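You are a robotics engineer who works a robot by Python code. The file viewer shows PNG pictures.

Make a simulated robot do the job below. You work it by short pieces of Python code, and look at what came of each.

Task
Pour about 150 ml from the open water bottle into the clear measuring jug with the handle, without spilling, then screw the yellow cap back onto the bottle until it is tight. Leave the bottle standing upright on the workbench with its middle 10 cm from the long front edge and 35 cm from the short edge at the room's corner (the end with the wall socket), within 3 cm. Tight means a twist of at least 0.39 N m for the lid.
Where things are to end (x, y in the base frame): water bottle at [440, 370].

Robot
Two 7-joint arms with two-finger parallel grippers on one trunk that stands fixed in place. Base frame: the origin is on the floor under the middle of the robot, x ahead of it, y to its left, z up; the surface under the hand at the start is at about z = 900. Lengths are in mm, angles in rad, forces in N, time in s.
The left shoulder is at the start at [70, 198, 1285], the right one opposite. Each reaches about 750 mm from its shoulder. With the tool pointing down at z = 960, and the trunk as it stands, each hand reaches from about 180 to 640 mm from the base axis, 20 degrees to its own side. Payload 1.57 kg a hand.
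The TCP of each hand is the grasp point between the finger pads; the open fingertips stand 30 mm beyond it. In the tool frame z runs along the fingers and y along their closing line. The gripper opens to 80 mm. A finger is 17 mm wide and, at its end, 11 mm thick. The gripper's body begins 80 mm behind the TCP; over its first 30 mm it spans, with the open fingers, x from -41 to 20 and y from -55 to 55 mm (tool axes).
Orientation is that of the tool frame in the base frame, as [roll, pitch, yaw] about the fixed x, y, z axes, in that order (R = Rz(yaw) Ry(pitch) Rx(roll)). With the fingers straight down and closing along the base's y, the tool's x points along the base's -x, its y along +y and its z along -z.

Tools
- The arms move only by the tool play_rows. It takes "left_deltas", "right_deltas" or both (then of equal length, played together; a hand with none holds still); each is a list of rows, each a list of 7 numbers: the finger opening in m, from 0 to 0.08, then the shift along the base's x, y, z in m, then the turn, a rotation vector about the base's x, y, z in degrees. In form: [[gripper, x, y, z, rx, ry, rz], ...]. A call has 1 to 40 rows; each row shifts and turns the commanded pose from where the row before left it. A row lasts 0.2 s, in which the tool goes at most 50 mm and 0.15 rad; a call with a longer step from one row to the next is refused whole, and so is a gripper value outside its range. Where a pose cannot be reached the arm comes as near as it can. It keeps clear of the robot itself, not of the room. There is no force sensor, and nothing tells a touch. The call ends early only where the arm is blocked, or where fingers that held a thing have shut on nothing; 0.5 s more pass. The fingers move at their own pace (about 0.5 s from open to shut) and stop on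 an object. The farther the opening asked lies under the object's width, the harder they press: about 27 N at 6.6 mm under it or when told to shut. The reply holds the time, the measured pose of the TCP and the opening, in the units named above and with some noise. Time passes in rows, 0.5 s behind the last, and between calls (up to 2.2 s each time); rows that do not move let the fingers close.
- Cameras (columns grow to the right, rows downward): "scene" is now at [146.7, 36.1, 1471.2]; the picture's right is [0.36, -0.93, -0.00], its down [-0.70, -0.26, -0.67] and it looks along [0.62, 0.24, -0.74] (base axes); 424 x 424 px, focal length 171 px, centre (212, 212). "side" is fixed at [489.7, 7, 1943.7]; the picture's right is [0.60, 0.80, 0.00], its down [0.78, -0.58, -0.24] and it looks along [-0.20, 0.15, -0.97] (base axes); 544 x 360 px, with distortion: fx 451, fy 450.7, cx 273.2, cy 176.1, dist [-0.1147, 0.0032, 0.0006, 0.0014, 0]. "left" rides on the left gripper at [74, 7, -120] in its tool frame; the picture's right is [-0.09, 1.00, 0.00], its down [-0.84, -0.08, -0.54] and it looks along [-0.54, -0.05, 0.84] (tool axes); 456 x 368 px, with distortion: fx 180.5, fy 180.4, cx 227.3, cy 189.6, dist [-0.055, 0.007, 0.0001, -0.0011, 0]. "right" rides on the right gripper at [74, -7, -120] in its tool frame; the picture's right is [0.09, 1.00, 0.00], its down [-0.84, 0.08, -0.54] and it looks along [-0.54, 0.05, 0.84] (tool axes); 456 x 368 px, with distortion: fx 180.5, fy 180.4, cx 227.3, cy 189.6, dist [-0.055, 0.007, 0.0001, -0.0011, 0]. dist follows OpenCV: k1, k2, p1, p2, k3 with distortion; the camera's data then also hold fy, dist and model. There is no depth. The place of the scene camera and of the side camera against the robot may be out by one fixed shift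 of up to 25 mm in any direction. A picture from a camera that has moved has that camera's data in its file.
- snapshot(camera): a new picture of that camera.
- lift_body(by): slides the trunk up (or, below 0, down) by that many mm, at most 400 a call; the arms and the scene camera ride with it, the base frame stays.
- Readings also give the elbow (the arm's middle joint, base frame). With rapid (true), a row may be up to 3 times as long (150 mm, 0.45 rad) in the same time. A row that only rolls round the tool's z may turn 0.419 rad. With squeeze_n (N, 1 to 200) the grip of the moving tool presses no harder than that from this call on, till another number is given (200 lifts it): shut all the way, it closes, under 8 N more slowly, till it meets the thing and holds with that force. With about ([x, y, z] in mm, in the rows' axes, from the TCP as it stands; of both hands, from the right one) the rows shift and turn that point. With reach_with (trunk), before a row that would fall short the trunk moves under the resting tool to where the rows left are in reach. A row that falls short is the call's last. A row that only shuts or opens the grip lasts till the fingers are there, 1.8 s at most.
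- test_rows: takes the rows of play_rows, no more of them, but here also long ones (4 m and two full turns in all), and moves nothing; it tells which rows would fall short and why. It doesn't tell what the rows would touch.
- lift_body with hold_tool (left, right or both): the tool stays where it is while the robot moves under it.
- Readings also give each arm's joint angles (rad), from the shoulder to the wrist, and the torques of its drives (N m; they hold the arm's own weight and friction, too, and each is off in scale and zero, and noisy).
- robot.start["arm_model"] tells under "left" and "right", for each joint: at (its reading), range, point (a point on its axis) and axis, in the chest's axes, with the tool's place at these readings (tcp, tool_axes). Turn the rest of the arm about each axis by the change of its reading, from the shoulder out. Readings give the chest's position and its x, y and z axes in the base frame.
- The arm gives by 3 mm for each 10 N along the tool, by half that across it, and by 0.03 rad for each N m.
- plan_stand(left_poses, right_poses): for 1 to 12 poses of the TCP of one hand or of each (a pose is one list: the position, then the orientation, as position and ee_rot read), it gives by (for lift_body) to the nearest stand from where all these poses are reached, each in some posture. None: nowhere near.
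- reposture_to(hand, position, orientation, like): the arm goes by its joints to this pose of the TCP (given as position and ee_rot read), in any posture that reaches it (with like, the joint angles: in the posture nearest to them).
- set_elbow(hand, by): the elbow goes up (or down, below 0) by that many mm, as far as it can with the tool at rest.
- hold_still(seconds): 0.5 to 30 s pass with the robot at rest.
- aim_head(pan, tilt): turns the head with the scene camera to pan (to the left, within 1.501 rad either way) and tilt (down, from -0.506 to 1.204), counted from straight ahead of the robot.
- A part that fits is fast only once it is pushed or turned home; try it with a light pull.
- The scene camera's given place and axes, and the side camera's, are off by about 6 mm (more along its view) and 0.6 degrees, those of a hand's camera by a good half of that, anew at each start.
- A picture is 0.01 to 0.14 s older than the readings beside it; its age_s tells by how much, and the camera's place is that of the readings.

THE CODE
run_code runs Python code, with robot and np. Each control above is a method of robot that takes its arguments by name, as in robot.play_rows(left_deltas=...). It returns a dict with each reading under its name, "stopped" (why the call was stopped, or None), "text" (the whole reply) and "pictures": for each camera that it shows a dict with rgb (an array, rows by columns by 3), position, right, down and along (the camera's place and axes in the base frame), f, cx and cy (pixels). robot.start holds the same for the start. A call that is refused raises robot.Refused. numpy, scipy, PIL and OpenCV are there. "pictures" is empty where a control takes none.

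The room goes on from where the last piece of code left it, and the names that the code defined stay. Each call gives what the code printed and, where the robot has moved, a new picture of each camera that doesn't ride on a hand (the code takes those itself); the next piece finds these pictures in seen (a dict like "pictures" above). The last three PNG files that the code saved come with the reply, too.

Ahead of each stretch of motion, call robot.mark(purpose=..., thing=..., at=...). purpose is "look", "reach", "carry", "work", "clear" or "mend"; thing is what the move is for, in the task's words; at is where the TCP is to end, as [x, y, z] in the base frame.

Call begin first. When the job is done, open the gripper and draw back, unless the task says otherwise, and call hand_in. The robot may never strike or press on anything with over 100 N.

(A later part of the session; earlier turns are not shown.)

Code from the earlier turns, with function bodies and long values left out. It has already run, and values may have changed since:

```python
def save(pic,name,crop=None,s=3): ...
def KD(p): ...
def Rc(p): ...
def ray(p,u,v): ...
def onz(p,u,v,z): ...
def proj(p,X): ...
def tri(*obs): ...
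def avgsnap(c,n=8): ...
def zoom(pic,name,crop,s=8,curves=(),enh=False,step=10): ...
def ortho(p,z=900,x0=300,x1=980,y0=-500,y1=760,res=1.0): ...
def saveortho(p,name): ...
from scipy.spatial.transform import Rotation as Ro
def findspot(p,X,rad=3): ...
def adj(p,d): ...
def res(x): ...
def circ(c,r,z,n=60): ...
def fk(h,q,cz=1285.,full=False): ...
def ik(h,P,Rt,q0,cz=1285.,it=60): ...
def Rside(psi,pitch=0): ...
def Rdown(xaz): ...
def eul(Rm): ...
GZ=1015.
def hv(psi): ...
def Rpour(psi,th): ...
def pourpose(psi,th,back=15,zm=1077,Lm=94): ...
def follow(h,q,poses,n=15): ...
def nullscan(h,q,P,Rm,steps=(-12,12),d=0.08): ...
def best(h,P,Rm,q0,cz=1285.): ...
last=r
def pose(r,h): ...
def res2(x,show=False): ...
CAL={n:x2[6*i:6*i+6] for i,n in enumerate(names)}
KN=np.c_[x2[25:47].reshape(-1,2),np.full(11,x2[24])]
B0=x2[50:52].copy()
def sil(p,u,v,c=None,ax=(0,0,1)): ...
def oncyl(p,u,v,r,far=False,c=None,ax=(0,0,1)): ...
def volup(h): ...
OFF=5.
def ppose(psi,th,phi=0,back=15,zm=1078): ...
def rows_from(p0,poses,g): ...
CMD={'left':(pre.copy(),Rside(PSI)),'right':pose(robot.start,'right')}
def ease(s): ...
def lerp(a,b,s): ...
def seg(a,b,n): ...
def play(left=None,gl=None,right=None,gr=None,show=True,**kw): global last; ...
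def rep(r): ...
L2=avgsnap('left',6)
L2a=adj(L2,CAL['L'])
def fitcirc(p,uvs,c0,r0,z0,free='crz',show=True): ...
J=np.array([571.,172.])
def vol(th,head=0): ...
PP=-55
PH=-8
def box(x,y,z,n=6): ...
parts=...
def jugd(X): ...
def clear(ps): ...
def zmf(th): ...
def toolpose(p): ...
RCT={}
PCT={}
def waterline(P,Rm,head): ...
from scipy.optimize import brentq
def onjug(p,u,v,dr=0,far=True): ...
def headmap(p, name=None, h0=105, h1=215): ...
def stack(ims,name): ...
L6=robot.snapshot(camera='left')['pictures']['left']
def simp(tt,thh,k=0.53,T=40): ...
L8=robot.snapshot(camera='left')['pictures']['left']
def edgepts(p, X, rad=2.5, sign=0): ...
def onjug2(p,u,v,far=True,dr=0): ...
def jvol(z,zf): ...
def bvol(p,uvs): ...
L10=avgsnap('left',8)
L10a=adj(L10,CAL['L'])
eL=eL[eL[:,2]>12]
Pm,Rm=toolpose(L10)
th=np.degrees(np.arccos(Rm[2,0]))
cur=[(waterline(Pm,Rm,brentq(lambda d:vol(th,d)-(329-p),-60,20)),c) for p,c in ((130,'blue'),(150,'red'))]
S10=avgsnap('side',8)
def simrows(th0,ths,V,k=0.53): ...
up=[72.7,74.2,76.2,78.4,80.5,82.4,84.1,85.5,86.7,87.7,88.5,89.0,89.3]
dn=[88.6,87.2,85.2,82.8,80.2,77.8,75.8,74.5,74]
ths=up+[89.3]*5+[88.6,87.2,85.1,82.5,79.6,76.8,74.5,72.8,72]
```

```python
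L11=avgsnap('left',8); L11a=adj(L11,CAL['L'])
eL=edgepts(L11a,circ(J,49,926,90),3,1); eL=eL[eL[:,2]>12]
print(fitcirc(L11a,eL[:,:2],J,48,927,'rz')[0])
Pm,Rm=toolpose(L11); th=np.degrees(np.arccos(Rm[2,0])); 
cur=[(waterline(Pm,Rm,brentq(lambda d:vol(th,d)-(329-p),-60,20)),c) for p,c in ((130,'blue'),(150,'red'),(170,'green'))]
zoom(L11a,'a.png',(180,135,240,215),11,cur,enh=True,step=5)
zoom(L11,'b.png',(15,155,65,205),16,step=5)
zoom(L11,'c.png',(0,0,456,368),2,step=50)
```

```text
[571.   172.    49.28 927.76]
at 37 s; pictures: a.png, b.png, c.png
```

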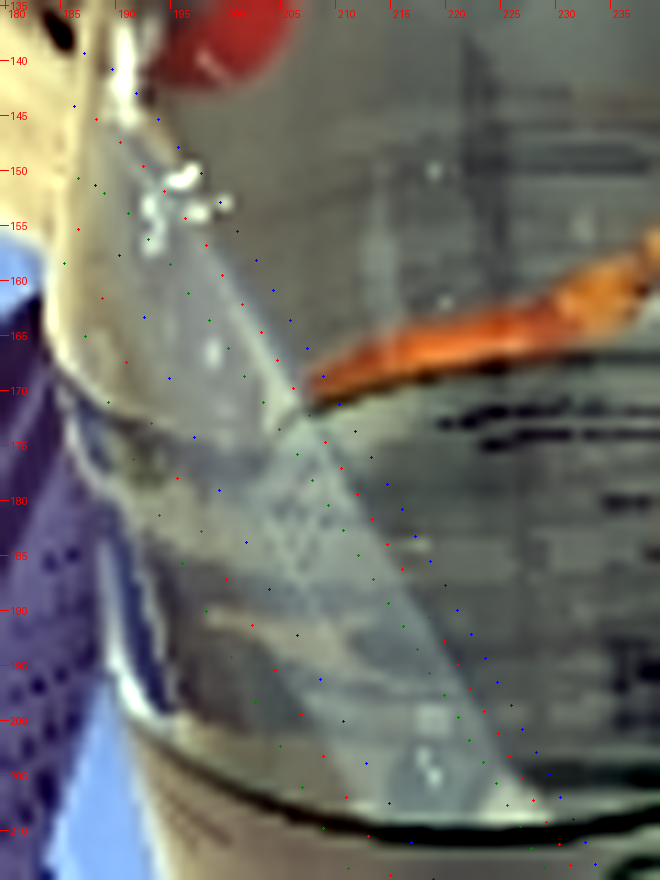

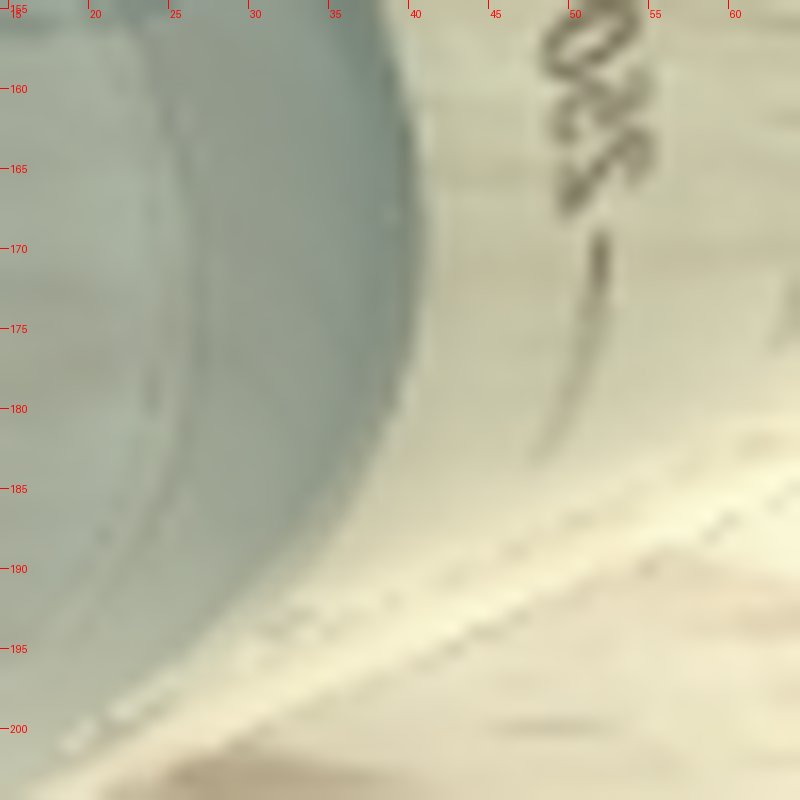

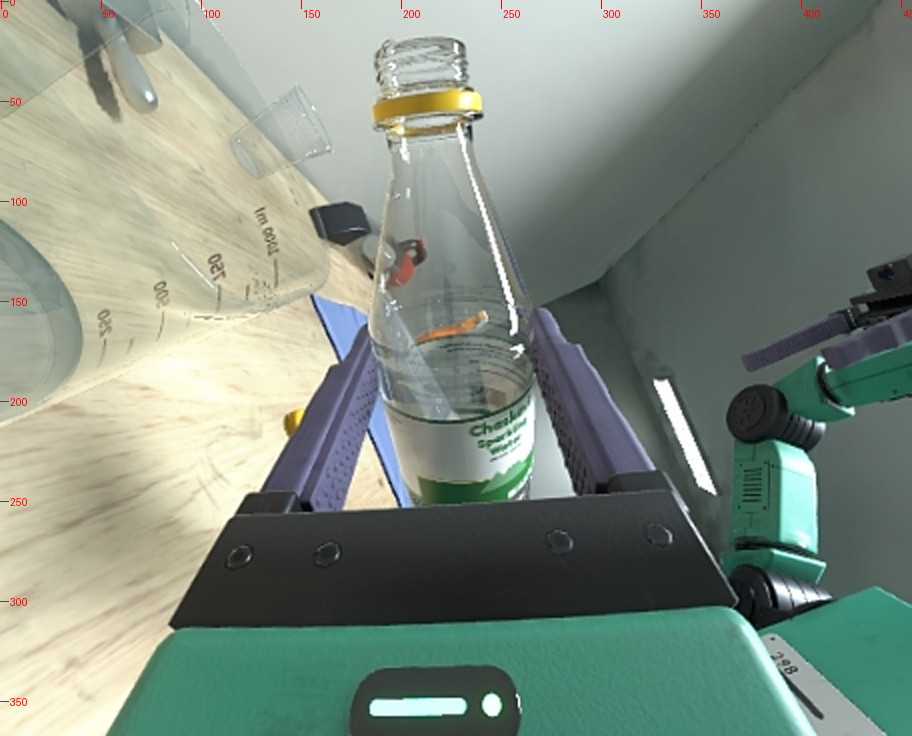

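```python
SP=np.array([415.,130.]); PS=-58
cp=np.array([498.5,-50.6])
stand=(np.r_[SP,GZ+0.3]-OFF*hv(PS),Rside(PS))
qr=np.array(last['right_joint angles'])
o=follow('right',qr,[(np.r_[cp,985],Rdown(300)),(np.r_[cp,932],Rdown(300)),(np.r_[cp,1150],Rdown(380)),(np.r_[SP,1150],Rdown(430))]+[(np.r_[SP,1135],Rdown(a)) for a in (430,340,250,160,100)],n=30)
N=20; lp=[]; a0=CMD['left']
for k in range(1,N+1):
    s=k/N; P=lerp(a0,stand,ease(s/.7))[0]; P[2]=a0[0][2]+(stand[0][2]-a0[0][2])*ease((s-.3)/.7)
    lp.append((P,lerp(a0,stand,ease(s/.8))[1]))
clear(lp)
a1=CMD['right']; hov=(np.r_[cp,975],Rdown(300)); N2=24
rp=[(lerp(a1,hov,ease(k/N2))[0],lerp(a1,hov,ease(k/N2))[1]) for k in range(1,N2+1)]
for k in range(N2): rp[k][0][:2]=lerp(a1,hov,ease((k+1)/N2/.7))[0][:2]
lp2=lp+[lp[-1]]*(N2-N)
allL=np.concatenate(list(parts.values())); allR=np.concatenate([parts[k] for k in ('fing','body','cam')])
from scipy.spatial import cKDTree
print([round(cKDTree(allL@a[1].T+a[0]).query(allR@b[1].T+b[0])[0].min()) for a,b in zip(lp2,rp)])
print(np.abs(np.array(rows_from(a1,rp,.08))).max(0))
print(robot.test_rows(left_deltas=rows_from(a0,lp2,0.0),right_deltas=rows_from(a1,rp,.08))['text'])
```

```text
[498. -51. 985.] [ 1.48  0.41 -1.75  1.55  1.49 -1.35 -0.93] err0.000 elb [ 309. -271. 1259.] ax6 [ 0.92 -0.4   0.  ]
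   [498. -51. 932.] [ 1.38  0.36 -1.81  1.46  1.43 -1.26 -0.95] err0.000 elb [ 309. -260. 1234.] ax6 [ 0.91 -0.42  0.  ]
   [ 498.  -51. 1150.] [ 1.75  0.42 -1.55  1.57  1.74 -1.66 -2.34] err0.000 elb [ 306. -275. 1329.] ax6 [ 0.91 -0.41  0.  ]
   [ 415.  130. 1150.] [ 1.74 -0.09 -1.49  1.41  1.73 -1.66 -2.85] err0.000 elb [ 313. -148. 1330.] ax6 [ 1.   -0.06  0.  ]
   [ 415.  130. 1135.] [ 1.72 -0.08 -1.52  1.42  1.71 -1.63 -2.85] err0.000 elb [ 314. -149. 1323.] ax6 [ 1.   -0.06  0.  ]
   [ 415.  130. 1135.] [ 1.78 -0.09 -1.58  1.42  1.78 -1.58 -1.29] err0.000 elb [ 312. -149. 1337.] ax6 [ 1.   -0.07 -0.  ]
   [ 415.  130. 1135.] [ 1.87 -0.1  -1.67  1.41  1.89 -1.5   0.26] err0.000 elb [ 306. -146. 1357.] ax6 [ 1.   -0.09 -0.  ]
   [ 415.  130. 1135.] [ 2.01 -0.13 -1.8   1.4   2.06 -1.39  1.78] err0.000 elb [ 294. -139. 1383.] ax6 [ 0.99 -0.14 -0.  ]
   [ 415.  130. 1135.] [ 2.12 -0.18 -1.91  1.38  2.21 -1.3   2.76] err0.000 elb [ 281. -128. 1404.] ax6 [ 0.98 -0.2  -0.  ]
[ 481.  116. 1072.] tilt 71 {'bottle': 16, 'fing': 23, 'body': 33, 'cam': 50} low 1010 cap 150
[ 478.  117. 1072.] tilt 69 {'bottle': 18, 'fing': 23, 'body': 34, 'cam': 54} low 1006 cap 149
[ 474.  118. 1072.] tilt 65 {'bottle': 21, 'fing': 23, 'body': 37, 'cam': 60} low 1001 cap 147
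[ 468.  119. 1072.] tilt 61 {'bottle': 25, 'fing': 23, 'body': 41, 'cam': 67} low 994 cap 146
[ 462.  121. 1072.] tilt 55 {'bottle': 30, 'fing': 24, 'body': 45, 'cam': 75} low 986 cap 145
[ 455.  123. 1072.] tilt 49 {'bottle': 37, 'fing': 26, 'body': 51, 'cam': 84} low 978 cap 145
[ 447.  125. 1071.] tilt 43 {'bottle': 43, 'fing': 28, 'body': 57, 'cam': 94} low 970 cap 145
[ 440.  127. 1069.] tilt 36 {'bottle': 49, 'fing': 30, 'body': 64, 'cam': 103} low 961 cap 146
[ 433.  129. 1065.] tilt 29 {'bottle': 54, 'fing': 34, 'body': 71, 'cam': 111} low 953 cap 147
[ 426.  131. 1061.] tilt 23 {'bottle': 58, 'fing': 37, 'body': 78, 'cam': 119} low 945 cap 149
[ 421.  132. 1055.] tilt 17 {'bottle': 63, 'fing': 40, 'body': 84, 'cam': 125} low 938 cap 151
[ 416.  133. 1050.] tilt 11 {'bottle': 66, 'fing': 43, 'body': 89, 'cam': 130} low 932 cap 152
[ 413.  134. 1044.] tilt 7 {'bottle': 68, 'fing': 45, 'body': 93, 'cam': 134} low 926 cap 154
[ 412.  134. 1038.] tilt 3 {'bottle': 69, 'fing': 46, 'body': 94, 'cam': 136} low 921 cap 154
[ 412.  134. 1032.] tilt 1 {'bottle': 70, 'fing': 47, 'body': 95, 'cam': 136} low 916 cap 155
[ 412.  134. 1027.] tilt 0 {'bottle': 70, 'fing': 47, 'body': 95, 'cam': 135} low 911 cap 154
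[ 412.  134. 1022.] tilt 0 {'bottle': 71, 'fing': 48, 'body': 94, 'cam': 135} low 906 cap 154
[ 412.  134. 1018.] tilt 0 {'bottle': 71, 'fing': 48, 'body': 95, 'cam': 135} low 903 cap 154
[ 412.  134. 1016.] tilt 0 {'bottle': 71, 'fing': 48, 'body': 95, 'cam': 135} low 901 cap 153
[ 412.  134. 1015.] tilt 0 {'bottle': 71, 'fing': 48, 'body': 95, 'cam': 135} low 900 cap 153
[230, 223, 214, 203, 189, 173, 159, 147, 138, 132, 130, 129, 130, 131, 132, 133, 136, 140, 138, 135, 133, 130, 129, 129]
[0.08 0.01 0.   0.02 0.01 0.   7.48]
every row is in reach
at 37 s; pictures: scene, side
```

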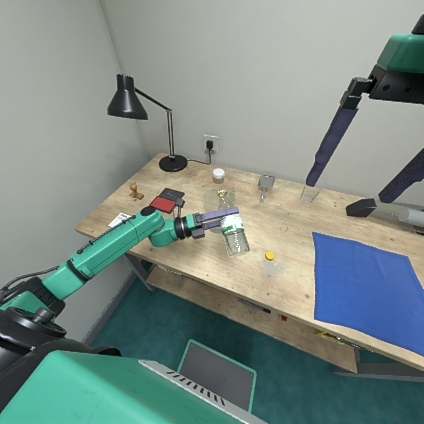

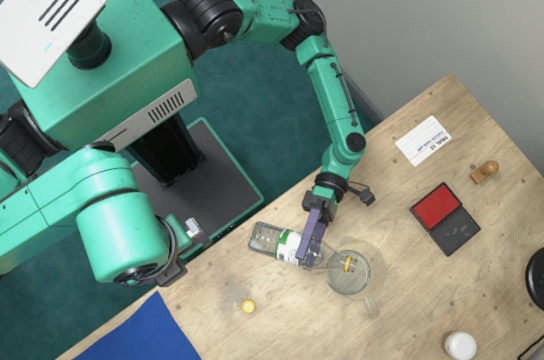

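```python
robot.mark(purpose='reach',thing='yellow cap',at=[float(cp[0]),float(cp[1]),932.0])
gr=[0.08]*12+[0.074,0.068,0.062,0.056]+[0.05]*8
r=play(left=lp2,gl=0.0,right=rp,gr=gr); r12=r
L12=avgsnap('left',8); L12a=adj(L12,CAL['L']); R12=avgsnap('right',8); R12a=adj(R12,CAL['R'])
cur=[(circ(cp,15.2,912),'red'),(circ(cp,15.2,900),'blue')]
zoom(R12a,'a.png',(150,90,310,230),6,cur)
zoom(L12a,'b.png',(0,0,456,368),2.4,cur,step=50)
zoom(R12a,'c.png',(0,0,456,368),2.2,step=50)
```

```text
t 42.5
left [ 412.9  134.  1016.3] dP [ 0.55 -0.24  1.  ] dR [-0.09  0.26 -0.13] w 61.3 
   q [-0.415, 0.674, 0.091, 2.03, 2.217, -0.799, 1.58] tau [3.5, 4.49, 3.6, 4.57, 0.53, 0.04, 0.07]
right [498.6 -50.5 971.8] dP [ 0.1  0.1 -3.2] dR [ 0.    0.11 -0.1 ] w 50.0 
   q [1.517, 0.394, -1.831, 1.55, 1.524, -1.286, -0.925] tau [12.06, 0.11, 7.95, 0.2, -0.75, -0.04, -0.07]
at 42 s; pictures: scene, side, a.png, b.png, c.png
```

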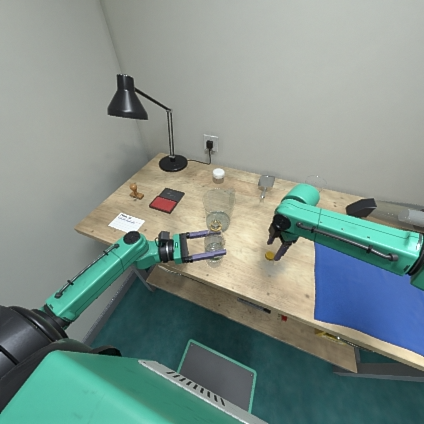

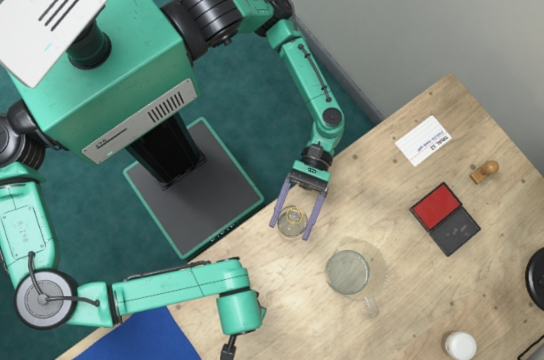

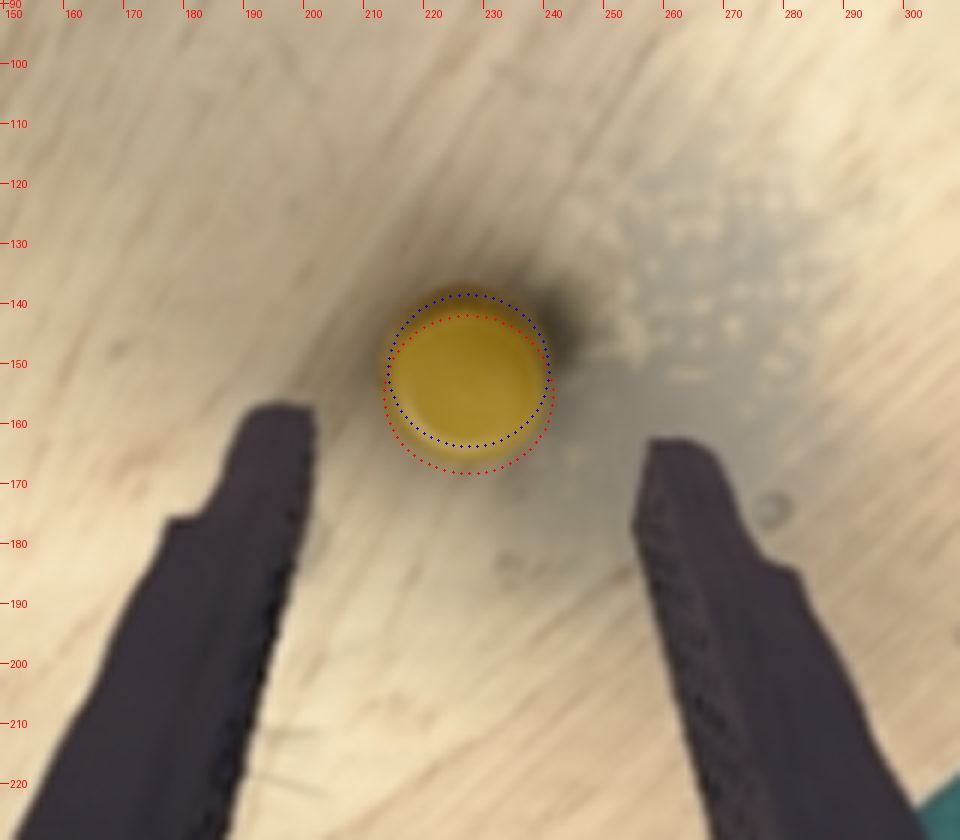

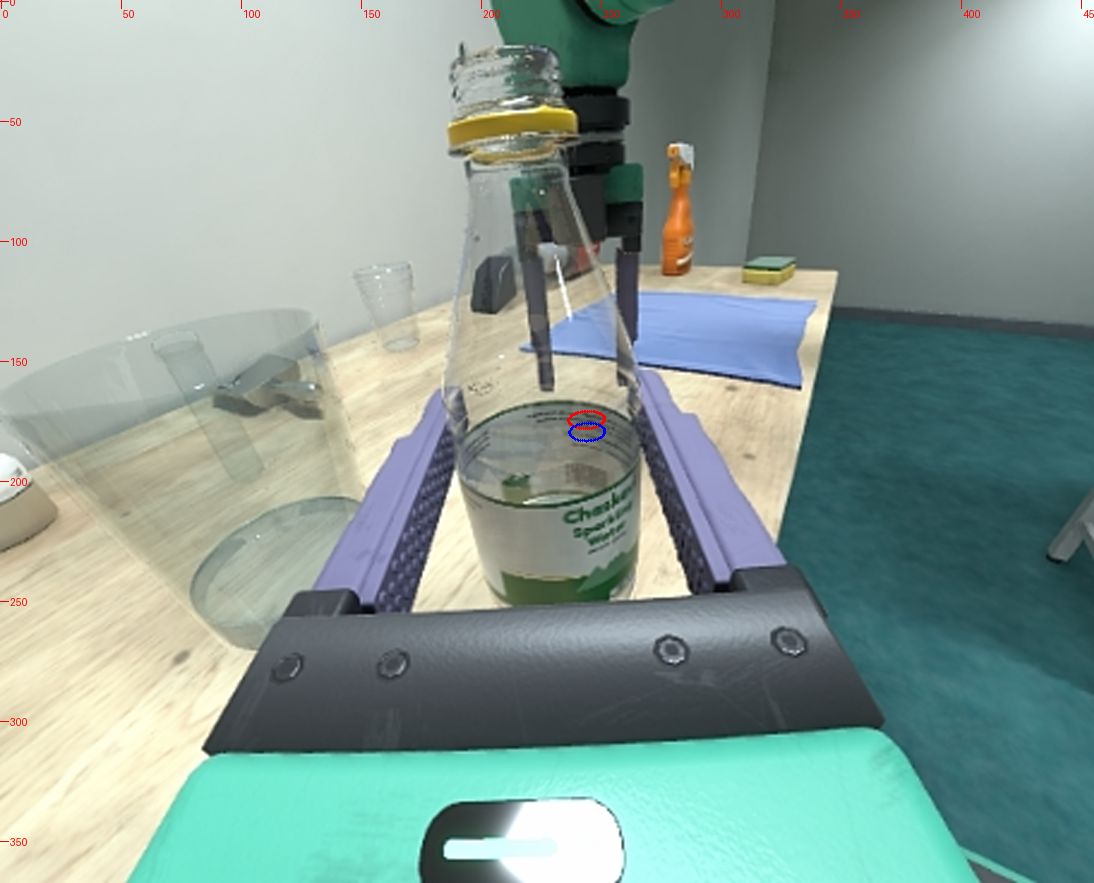

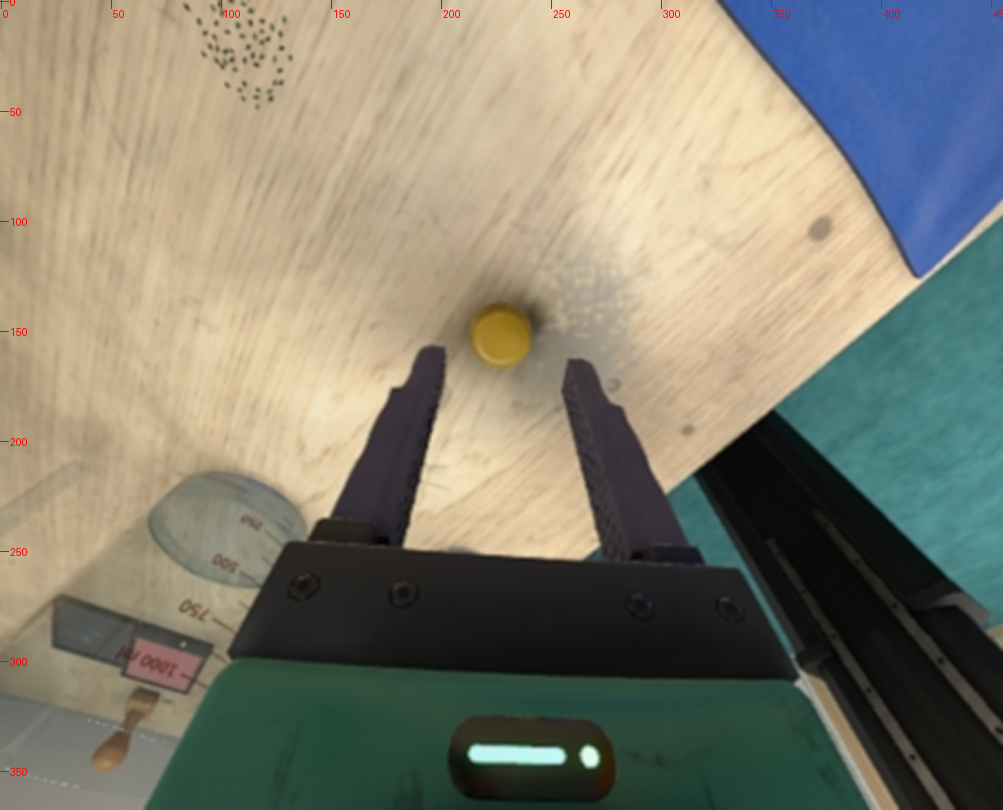

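```python
zoom(L12,'a.png',(185,160,275,220),11,step=5)
zoom(R12,'b.png',(195,130,265,185),14,step=5,enh=True)
eL=edgepts(L12a,circ(J,49.2,925,90),4,1); eL=eL[(eL[:,2]>10)&(eL[:,0]<135)&(eL[:,1]<252)&(eL[:,0]+0.5*eL[:,1]<245)]
print('jug from L12',fitcirc(L12a,eL[:,:2],J,49,925,'rz'))
eR=edgepts(R12a,circ(J,49.2,925,90),3,1); eR=eR[(eR[:,2]>3)&(eR[:,0]<112)&(eR[:,1]>238)]
print('jug from R12',fitcirc(R12a,eR[:,:2],J,49.2,925,'z'))
zoom(R12a,'c.png',(55,200,150,295),10,[(circ(J,49.2,925),'red')],step=5,enh=True)
for i in (6,7): print(findspot(R12a,KN[i],5),proj(R12a,KN[i]))
print(np.array(R12['position']),pose(r12,'right')[0]+pose(r12,'right')[1]@PCT['right'])
```

```text
jug from L12 (array([571.  , 172.  ,  51.64, 924.82]), array([0.3, 0.1, 0.1, 0.2, 0.2, 0.2, 0.3, 0.1, 0.1, 0.2, 0.2, 0.2, 0.4, 0.4, 0.4, 0.1, 0.2, 0.1, 0.2, 0.6, 0.6, 0.4, 0.4, 0.4, 0. , 0.3, 0. , 0.1, 0. , 0.1,
       0.1, 0.1, 0.3, 0.4]))
jug from R12 (array([571.  , 172.  ,  49.2 , 924.29]), array([0.3, 0.1, 0.2, 0.1, 0.2, 0. , 0.2, 0.3, 0.3, 0.2, 0. , 0. , 0. , 0.1, 0.1, 0.1, 0.3, 0.3, 0.1, 0.2, 0.1, 0.1, 0.1, 0.3, 0. , 0. , 0.1, 0.4]))
(np.float64(312.12073931144573), np.float64(195.18917727406009), np.float64(25.552385058552513)) [[312.52 196.39]]
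(np.float64(368.966017768758), np.float64(105.40750060343044), np.float64(18.520363495660153)) [[373.37 104.81]]
[ 539.8 -112.5 1093.2] [ 541.78 -111.17 1091.71]
at 42 s; pictures: a.png, b.png, c.png
```

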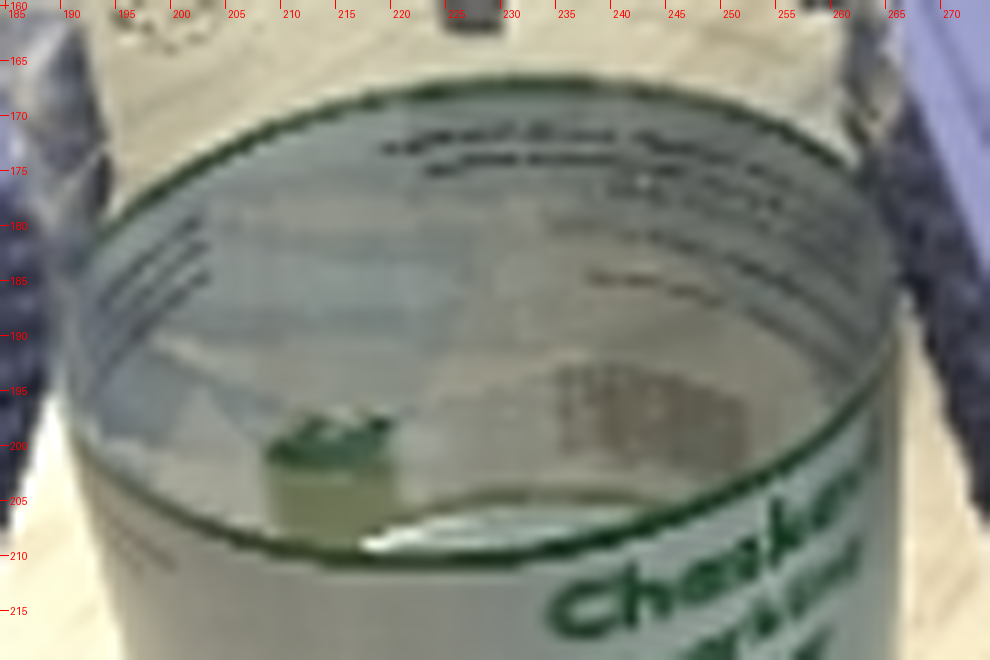

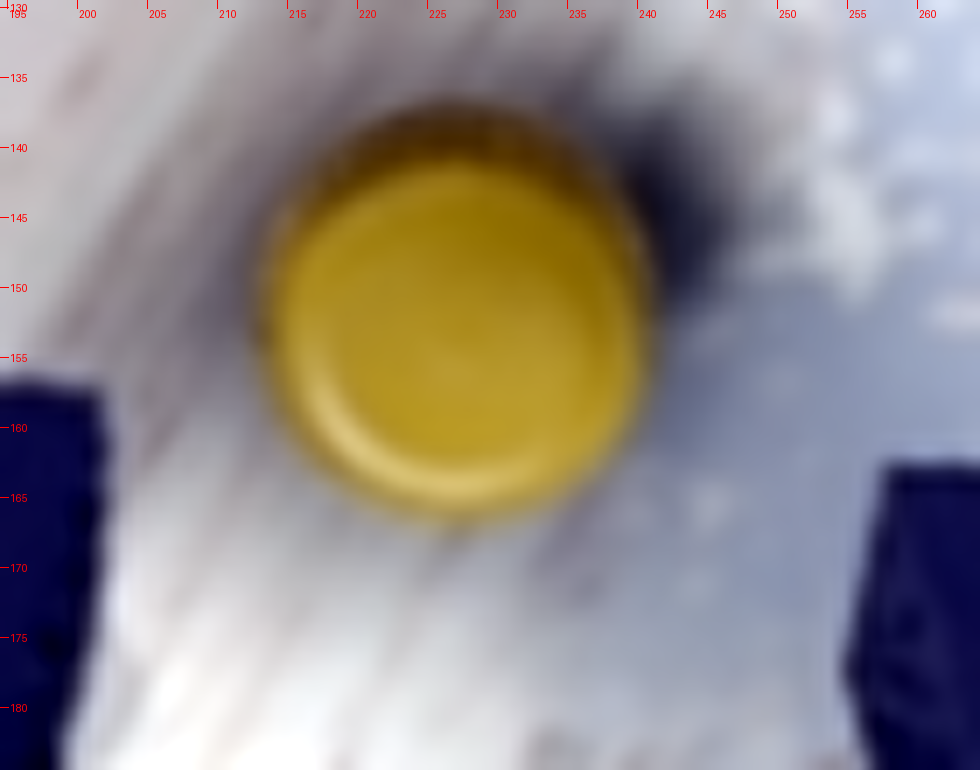

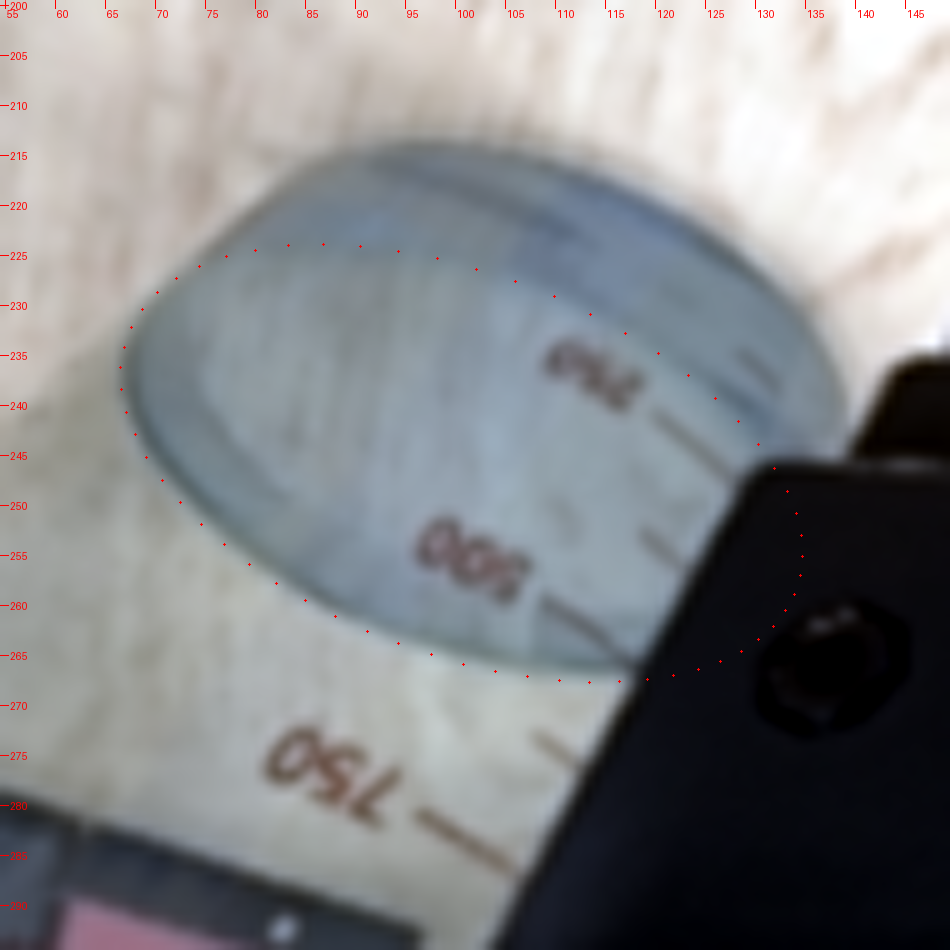

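```python
for v in (159.8,167.7,204.2,205.7): print(v,oncyl(L2a,232,v,30.2,True)[2])
print([(k,*map(float,onjug2(R12a,*v,False))) for k,v in {125:(130.4,236.3),250:(123.7,244),375:(120.5,254.5),500:(113,262.5),625:(110,274.7),750:(101,284)}.items()])
top=[(213.3,153),(216,145.5),(221,142),(227,140.8),(233,142),(238.5,146.5),(240.8,154),(238.5,161),(233.5,165.3),(227,166.8),(220.5,165.2),(215.5,160.5)]
print(fitcirc(R12a,top,cp,15,912,'cr'))
print(fitcirc(R12a,[(217,141),(221,137.8),(227,136.7),(233,137.8)],cp,15.1,900,'c'))
print('knots',onz(R12a,312.12,195.19,900),KN[6],onz(R12a,372,104,900),KN[7])
zoom(R12a,'a.png',(355,90,390,120),16,[(KN[7:8],'red')],step=5)
# tool pose by repeated pictures
for k in range(3):
    p=robot.snapshot(camera='right')['pictures']['right']; print(p['position'],p['along'])
Rt=Rc(R12).T@RCT['right']; print(np.array(R12['position'])-Rt@PCT['right'],np.degrees(Ro.from_matrix(Rt@Rdown(300).T).as_rotvec()))
print(r12['text'])
```

```text
159.8 1018.1919681616548
167.7 1010.1151542995976
204.2 966.6677373818368
205.7 964.6271635770175
[(125, 918.0, -122.8), (250, 935.2, -118.8), (375, 950.4, -122.2), (500, 965.2, -118.0), (625, 979.2, -122.2), (750, 993.2, -117.6)]
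(array([500.12, -51.75,  14.87, 912.  ]), array([0.1, 0.2, 0. , 0.1, 0. , 0. , 0.1, 0. , 0.1, 0.1, 0. , 0.2]))
(array([500.39, -52.19,  15.1 , 900.  ]), array([0. , 0.1, 0.1, 0.1]))
knots [371.77 -66.71 900.  ] [369.89 -65.74 900.14] [ 408.97 -179.38  900.  ] [ 407.18 -179.76  900.14]
[ 539.8 -112.5 1093.2] [-0.31  0.44 -0.84]
[ 539.8 -112.5 1093.2] [-0.31  0.44 -0.84]
[ 539.8 -112.5 1093.2] [-0.31  0.44 -0.84]
[496.83 -51.81 973.24] [ 0.07 -0.06  0.04]
t: 42.5
left_position: [412.9, 134.0, 1016.3]
left_ee_rot: [1.785, -1.566, 0.342]
left_width: 61.3
left_joint angles: [-0.415, 0.674, 0.091, 2.03, 2.217, -0.799, 1.58]
left_joint torques: [3.5, 4.49, 3.6, 4.57, 0.53, 0.04, 0.07]
left_elbow: [17.9, 354.0, 1097.7]
right_position: [498.6, -50.5, 971.8]
right_ee_rot: [3.14, 0.001, -1.049]
right_width: 50.0
right_joint angles: [1.517, 0.394, -1.831, 1.55, 1.524, -1.286, -0.925]
right_joint torques: [12.06, 0.11, 7.95, 0.2, -0.75, -0.04, -0.07]
right_elbow: [308.8, -269.4, 1265.0]
left joints allow a turn about the tool's z of: [4.712, -1.745]
right joints allow a turn about the tool's z of: [3.84, -1.92]
trunk travel left (down, up): [-859.0, 81.0]
chest position: [3.0, 0.1, 1286.0]
chest axes: [[1.0, 0.0, -0.0021], [0.0, 1.0, -0.0006], [0.0021, 0.0006, 1.0]]
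head pan, tilt: [0.363, 0.836]
at 42 s; pictures: a.png
```

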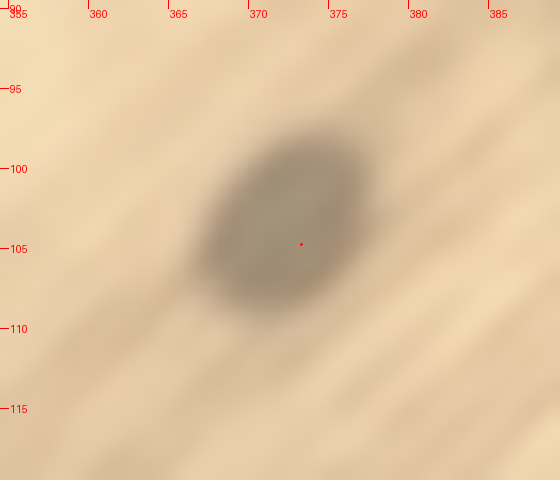

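```python
def tpose(p,h):
    Rm=Rc(p).T@RCT[h]; U,_,Vt=np.linalg.svd(Rm); Rm=U@Vt; return np.array(p['position'])-Rm@PCT[h],Rm
g=(np.array([501.0,-51.2,934.6]),Rdown(300))
robot.mark(purpose='reach',thing='yellow cap',at=[500.,-52.,933.])
r=play(right=seg(CMD['right'],g,5),gr=0.05)
R13=avgsnap('right',4); R13a=adj(R13,CAL['R']); print(tpose(R13,'right')[0])
def yellow(p):
    a=np.asarray(p['rgb'],float); return (a[...,0]+a[...,1]-2*a[...,2])/(a.sum(2)+30)
def capfit(p,c,z,r0=15):
    q=dict(p); q['rgb']=np.repeat(yellow(p)[...,None]*255,3,2); e=edgepts(q,circ(c,r0,z,48),4,-1)
    v0=proj(p,np.r_[c,z])[0][1]; e=e[e[:,1]>v0-2]
    return fitcirc(p,e[:,:2],c,r0,z,'c')
f=capfit(R13a,[500.2,-51.9],912); print(f); P_,R_=tpose(R13,'right'); print('cap in tool',R_.T@(np.r_[f[0][:2],912]-P_))
zoom(R13a,'a.png',(180,125,280,205),10,[(circ(f[0][:2],15,912),'red')],step=5)
```

```text
t 43.9
left [ 412.9  134.  1016.3] dP [ 0.55 -0.24  1.  ] dR [-0.14  0.36 -0.07] w 61.3 
   q [-0.417, 0.675, 0.093, 2.033, 2.217, -0.798, 1.581] tau [3.6, 4.77, 3.52, 4.53, 0.52, 0.05, 0.09]
right [500.3 -52.  935.1] dP [-0.7 -0.8  0.5] dR [ 0.    0.11 -0.1 ] w 50.0 
   q [1.457, 0.354, -1.881, 1.468, 1.496, -1.211, -0.948] tau [11.64, -0.23, 7.86, -0.27, -0.76, -0.02, -0.12]
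[499.11 -51.58 935.46]
(array([500.24, -51.23,  15.  , 912.  ]), array([0.4, 0.3, 0.4, 0.4, 0.3, 0.2, 0.1, 0.1, 0.1, 0.1, 0.2, 0.2, 0.2, 0.2, 0.2, 0.1, 0. , 0.1, 0.3, 0.1, 0.4, 0.7, 0.6, 0.3, 0.2, 0.1]))
cap in tool [ 0.28 -1.17 23.46]
at 44 s; pictures: scene, side, a.png
```

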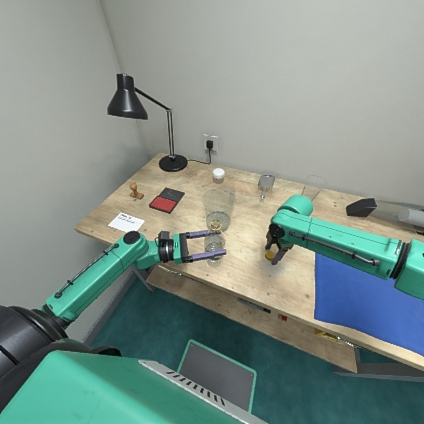

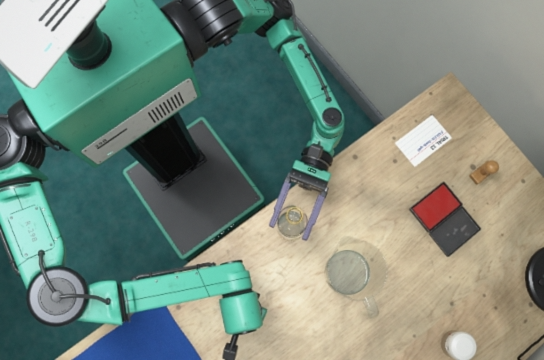

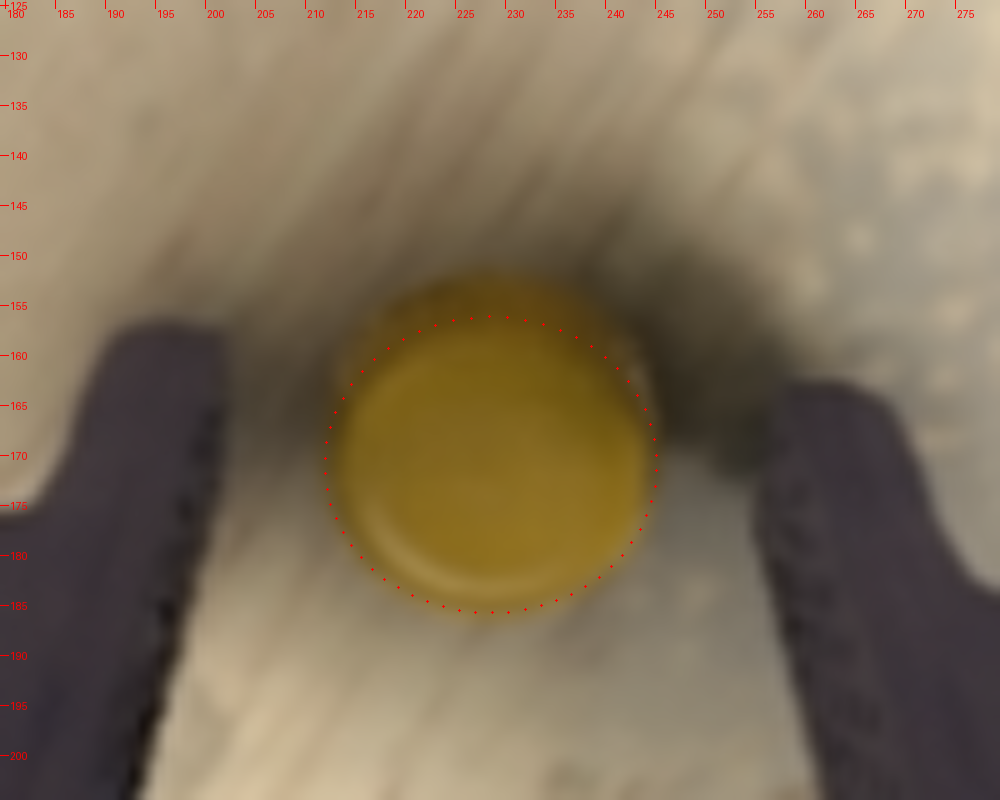

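```python
g=(np.array([501.3,-51.0,932.3]),Rdown(300))
r=play(right=[g,g,g],gr=[0.044,0.044,0.0],squeeze_n=200)
R14=avgsnap('right',4); R14a=adj(R14,CAL['R']); P_,R_=tpose(R14,'right'); print(P_,np.degrees(Ro.from_matrix(R_@Rdown(300).T).as_rotvec()))
f=capfit(R14a,[500.2,-51.9],912); print(f); print('cap in tool',R_.T@(np.r_[f[0][:2],912]-P_))
zoom(R14a,'a.png',(180,125,280,205),10,[(circ(f[0][:2],15,912),'red'),(circ(f[0][:2],15,900),'blue')],step=5)
```

```text
t 45.5
left [ 413.   134.  1016.3] dP [ 0.65 -0.24  1.  ] dR [-0.1   0.32 -0.19] w 61.3 
   q [-0.417, 0.675, 0.091, 2.033, 2.217, -0.798, 1.583] tau [2.93, 4.95, 3.69, 4.95, 0.52, 0.14, 0.11]
right [501.5 -51.8 931.9] dP [ 0.2 -0.8 -0.4] dR [-0.08  0.26 -0.16] w 30.3 
   q [1.45, 0.344, -1.881, 1.449, 1.497, -1.213, -0.956] tau [11.93, -0.75, 7.71, -0.18, -0.74, -0.04, -0.06]
[499.7  -50.72 933.44] [-0.11  0.34 -0.16]
(array([500.06, -50.19,  15.  , 912.  ]), array([0. , 0.1, 0.3, 0.3, 0.5, 0.4, 0.2, 0.1, 0.1, 0. , 0.3, 0.3, 0.3, 0.3, 0.4, 0.2, 0.1, 0.1, 0.2, 0.5, 0.5, 0.3, 0.1, 0.1, 0. , 0. ]))
cap in tool [-0.25 -0.71 21.44]
at 46 s; pictures: scene, side, a.png
```

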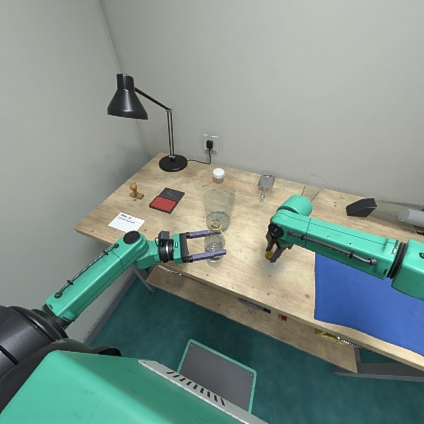

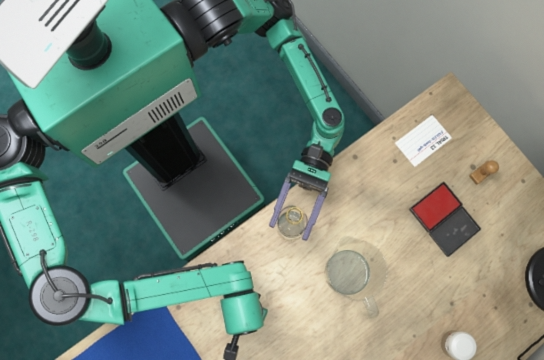

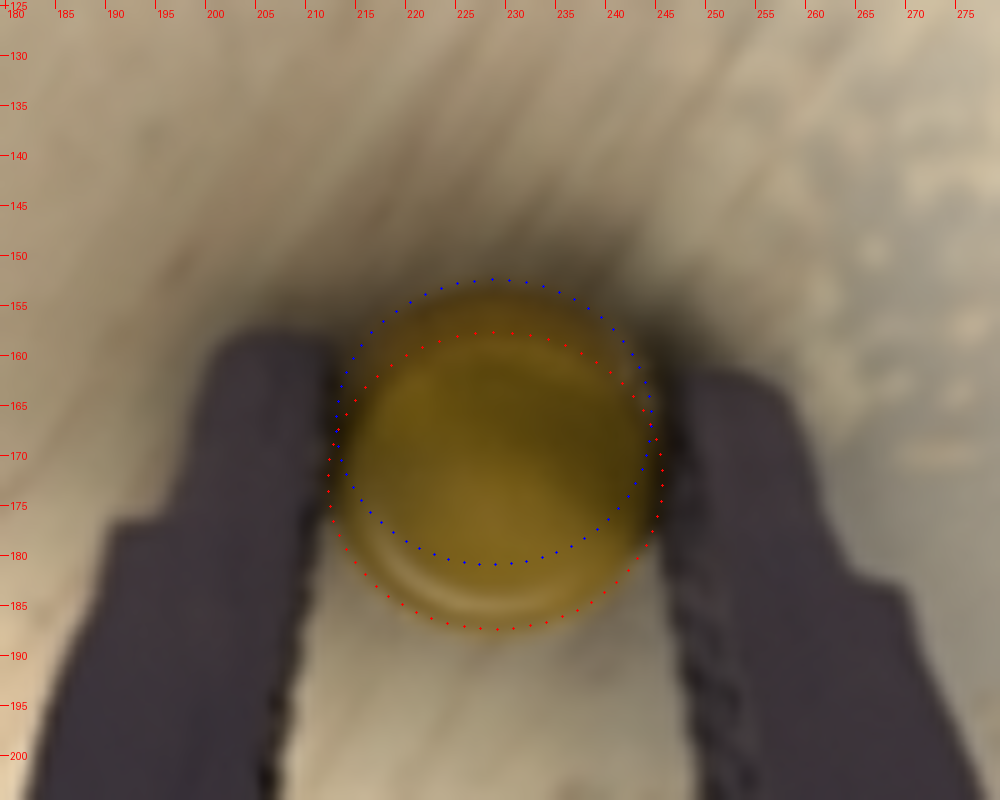

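```python
P2,R2=tpose(L2,'left'); MT=R2.T@(np.r_[B0,1110.5]-P2); print('mouth in left tool',MT)
Pl,Rl=tpose(L12,'left'); M=Pl+Rl@MT; print('mouth',M,'axis',Rl@R2.T@[0,0,1])
Sx=adj(seen['side'],CAL['S'])
a1=CMD['right']; hov=(np.r_[M[0]+1.3,M[1],1148.],Rdown(428)); N=24; rp=[]
for k in range(1,N+1):
    s=k/N; P=lerp(a1,hov,ease((s-.15)/.72))[0]
    P[2]=a1[0][2]+(1170-a1[0][2])*ease(s/.6)-22*ease((s-.72)/.28)
    rp.append((P,lerp(a1,hov,ease((s-.04)/.96))[1]))
XL=allL@Rl.T+Pl; tr=cKDTree(XL); capR=np.r_[box((-15,15),(-27,27),(20,34)),box((-9,9),(-35,35),(-80,20))]
print([round(tr.query(np.r_[capR,parts['body'],parts['cam']]@b[1].T+b[0])[0].min()) for b in rp],np.abs(np.array(rows_from(a1,rp,0))).max(0))
tt=robot.test_rows(right_deltas=rows_from(a1,rp,0.0))['text']; print(tt)
assert 'every row' in tt
robot.mark(purpose='carry',thing='yellow cap',at=[float(M[0]),float(M[1]),1137.])
r=play(right=rp,gr=0.0)
def look(n=4):
    Lx=avgsnap('left',n); Rx=avgsnap('right',n); return Lx,Rx,adj(Lx,CAL['L']),adj(Rx,CAL['R'])
L15,R15,L15a,R15a=look(); Pr,Rr=tpose(R15,'right'); Pl,Rl=tpose(L15,'left'); M=Pl+Rl@MT
CT=np.array([-0.25,-0.3,33.4]); Cb=Pr+Rr@CT; print('cap bottom',Cb,'mouth',M)
cur=[(circ(Cb[:2],15.2,Cb[2]),'red'),(circ(M[:2],15.2,M[2]-11),'blue')]
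zoom(L15a,'a.png',(150,0,270,80),9,cur,step=5)
zoom(R15a,'b.png',(180,115,280,205),10,cur,step=5)
```

```text
mouth in left tool [95.66  0.15  4.22]
mouth [ 415.29  132.09 1113.03] axis [ 0.01 -0.    1.  ]
[129, 128, 128, 128, 126, 122, 113, 102, 98, 89, 78, 62, 50, 39, 29, 24, 24, 23, 20, 16, 11, 7, 3, 2] [0.   0.01 0.02 0.02 0.   0.   8.33]
every row is in reach
t 50.6
left [ 413.   134.3 1016.2] dP [0.65 0.06 0.9 ] dR [-0.15  0.3  -0.13] w 61.3 
   q [-0.415, 0.675, 0.089, 2.033, 2.217, -0.798, 1.581] tau [3.02, 4.85, 3.7, 4.63, 0.5, 0.08, 0.13]
right [ 416.   134.4 1145.9] dP [-0.59  2.31 -2.1 ] dR [-0.3   0.02 -0.1 ] w 30.2 
   q [1.751, -0.101, -1.504, 1.393, 1.737, -1.655, -2.819] tau [10.24, 1.16, 8.07, -0.67, -0.83, 0.03, -0.12]
cap bottom [ 415.55  131.71 1113.12] mouth [ 415.27  132.4  1113.04]
at 51 s; pictures: scene, side, a.png, b.png
```

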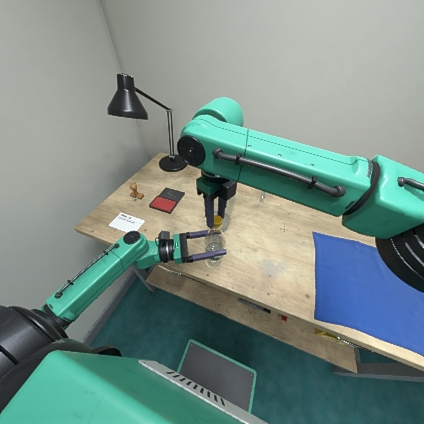

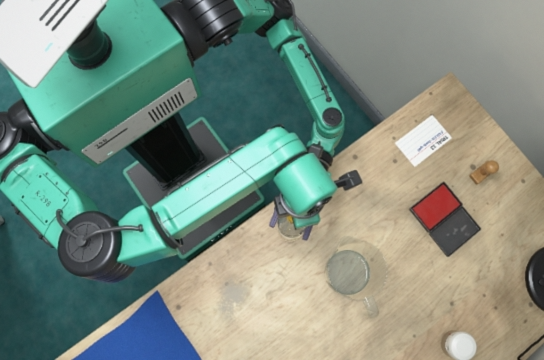

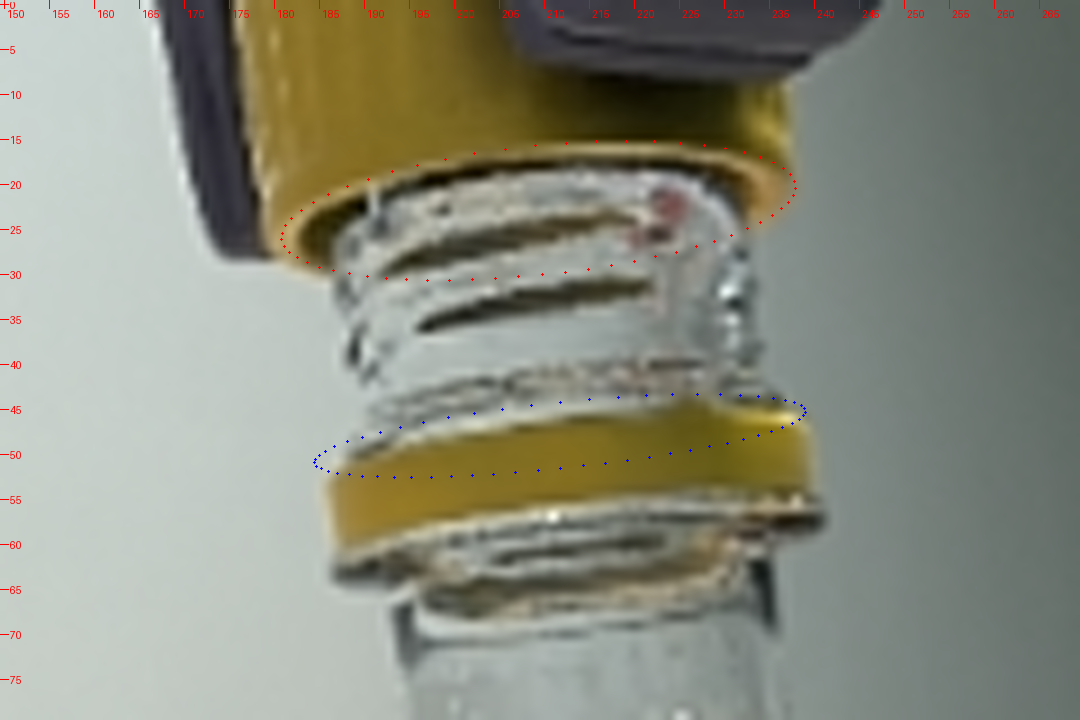

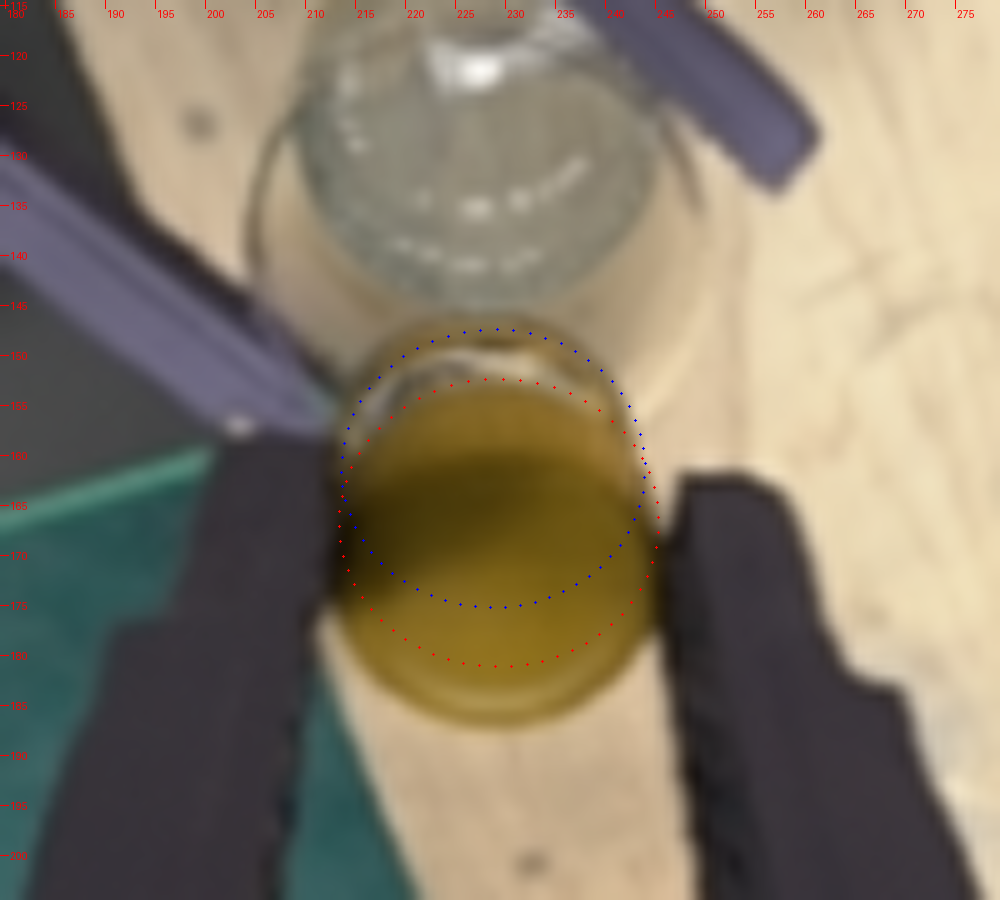

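```python
g=(CMD['right'][0]+[-0.8,-0.35,-7],CMD['right'][1])
r=play(right=seg(CMD['right'],g,5),gr=0.0)
def capview(n=3,name='a.png',rname='b.png'):
    Lx,Rx,Lxa,Rxa=look(n); Pr,Rr=tpose(Rx,'right'); Pl,Rl=tpose(Lx,'left'); M=Pl+Rl@MT; Cb=Pr+Rr@CT; print('cap bottom',Cb,'mouth',M,'diff',Cb-M)
    cur=[(circ(Cb[:2],15.2,Cb[2],40),'red'),(circ(M[:2],15.2,M[2]-11,40),'blue')]
    zoom(Lxa,name,(150,0,270,80),8,cur,step=5)
    if rname: zoom(Rxa,rname,(180,115,280,205),8,cur,step=5)
    return Lx,Rx
L16,R16=capview()
```

```text
t 51.9
left [ 413.1  134.1 1016.2] dP [ 0.75 -0.14  0.9 ] dR [ 0.05  0.21 -0.19] w 61.3 
   q [-0.415, 0.675, 0.089, 2.035, 2.213, -0.796, 1.581] tau [3.53, 4.06, 3.38, 4.08, 0.65, -0.04, 0.19]
right [ 416.3  132.  1139.3] dP [ 0.51  0.26 -1.7 ] dR [-0.19  0.3  -0.16] w 30.2 
   q [1.737, -0.096, -1.511, 1.405, 1.73, -1.644, -2.813] tau [10.74, 1.87, 8.26, -0.52, -1.02, -0.15, -0.04]
cap bottom [ 414.03  132.7  1106.04] mouth [ 415.2   131.94 1113.04] diff [-1.16  0.76 -7.  ]
at 52 s; pictures: scene, side, a.png, b.png
```

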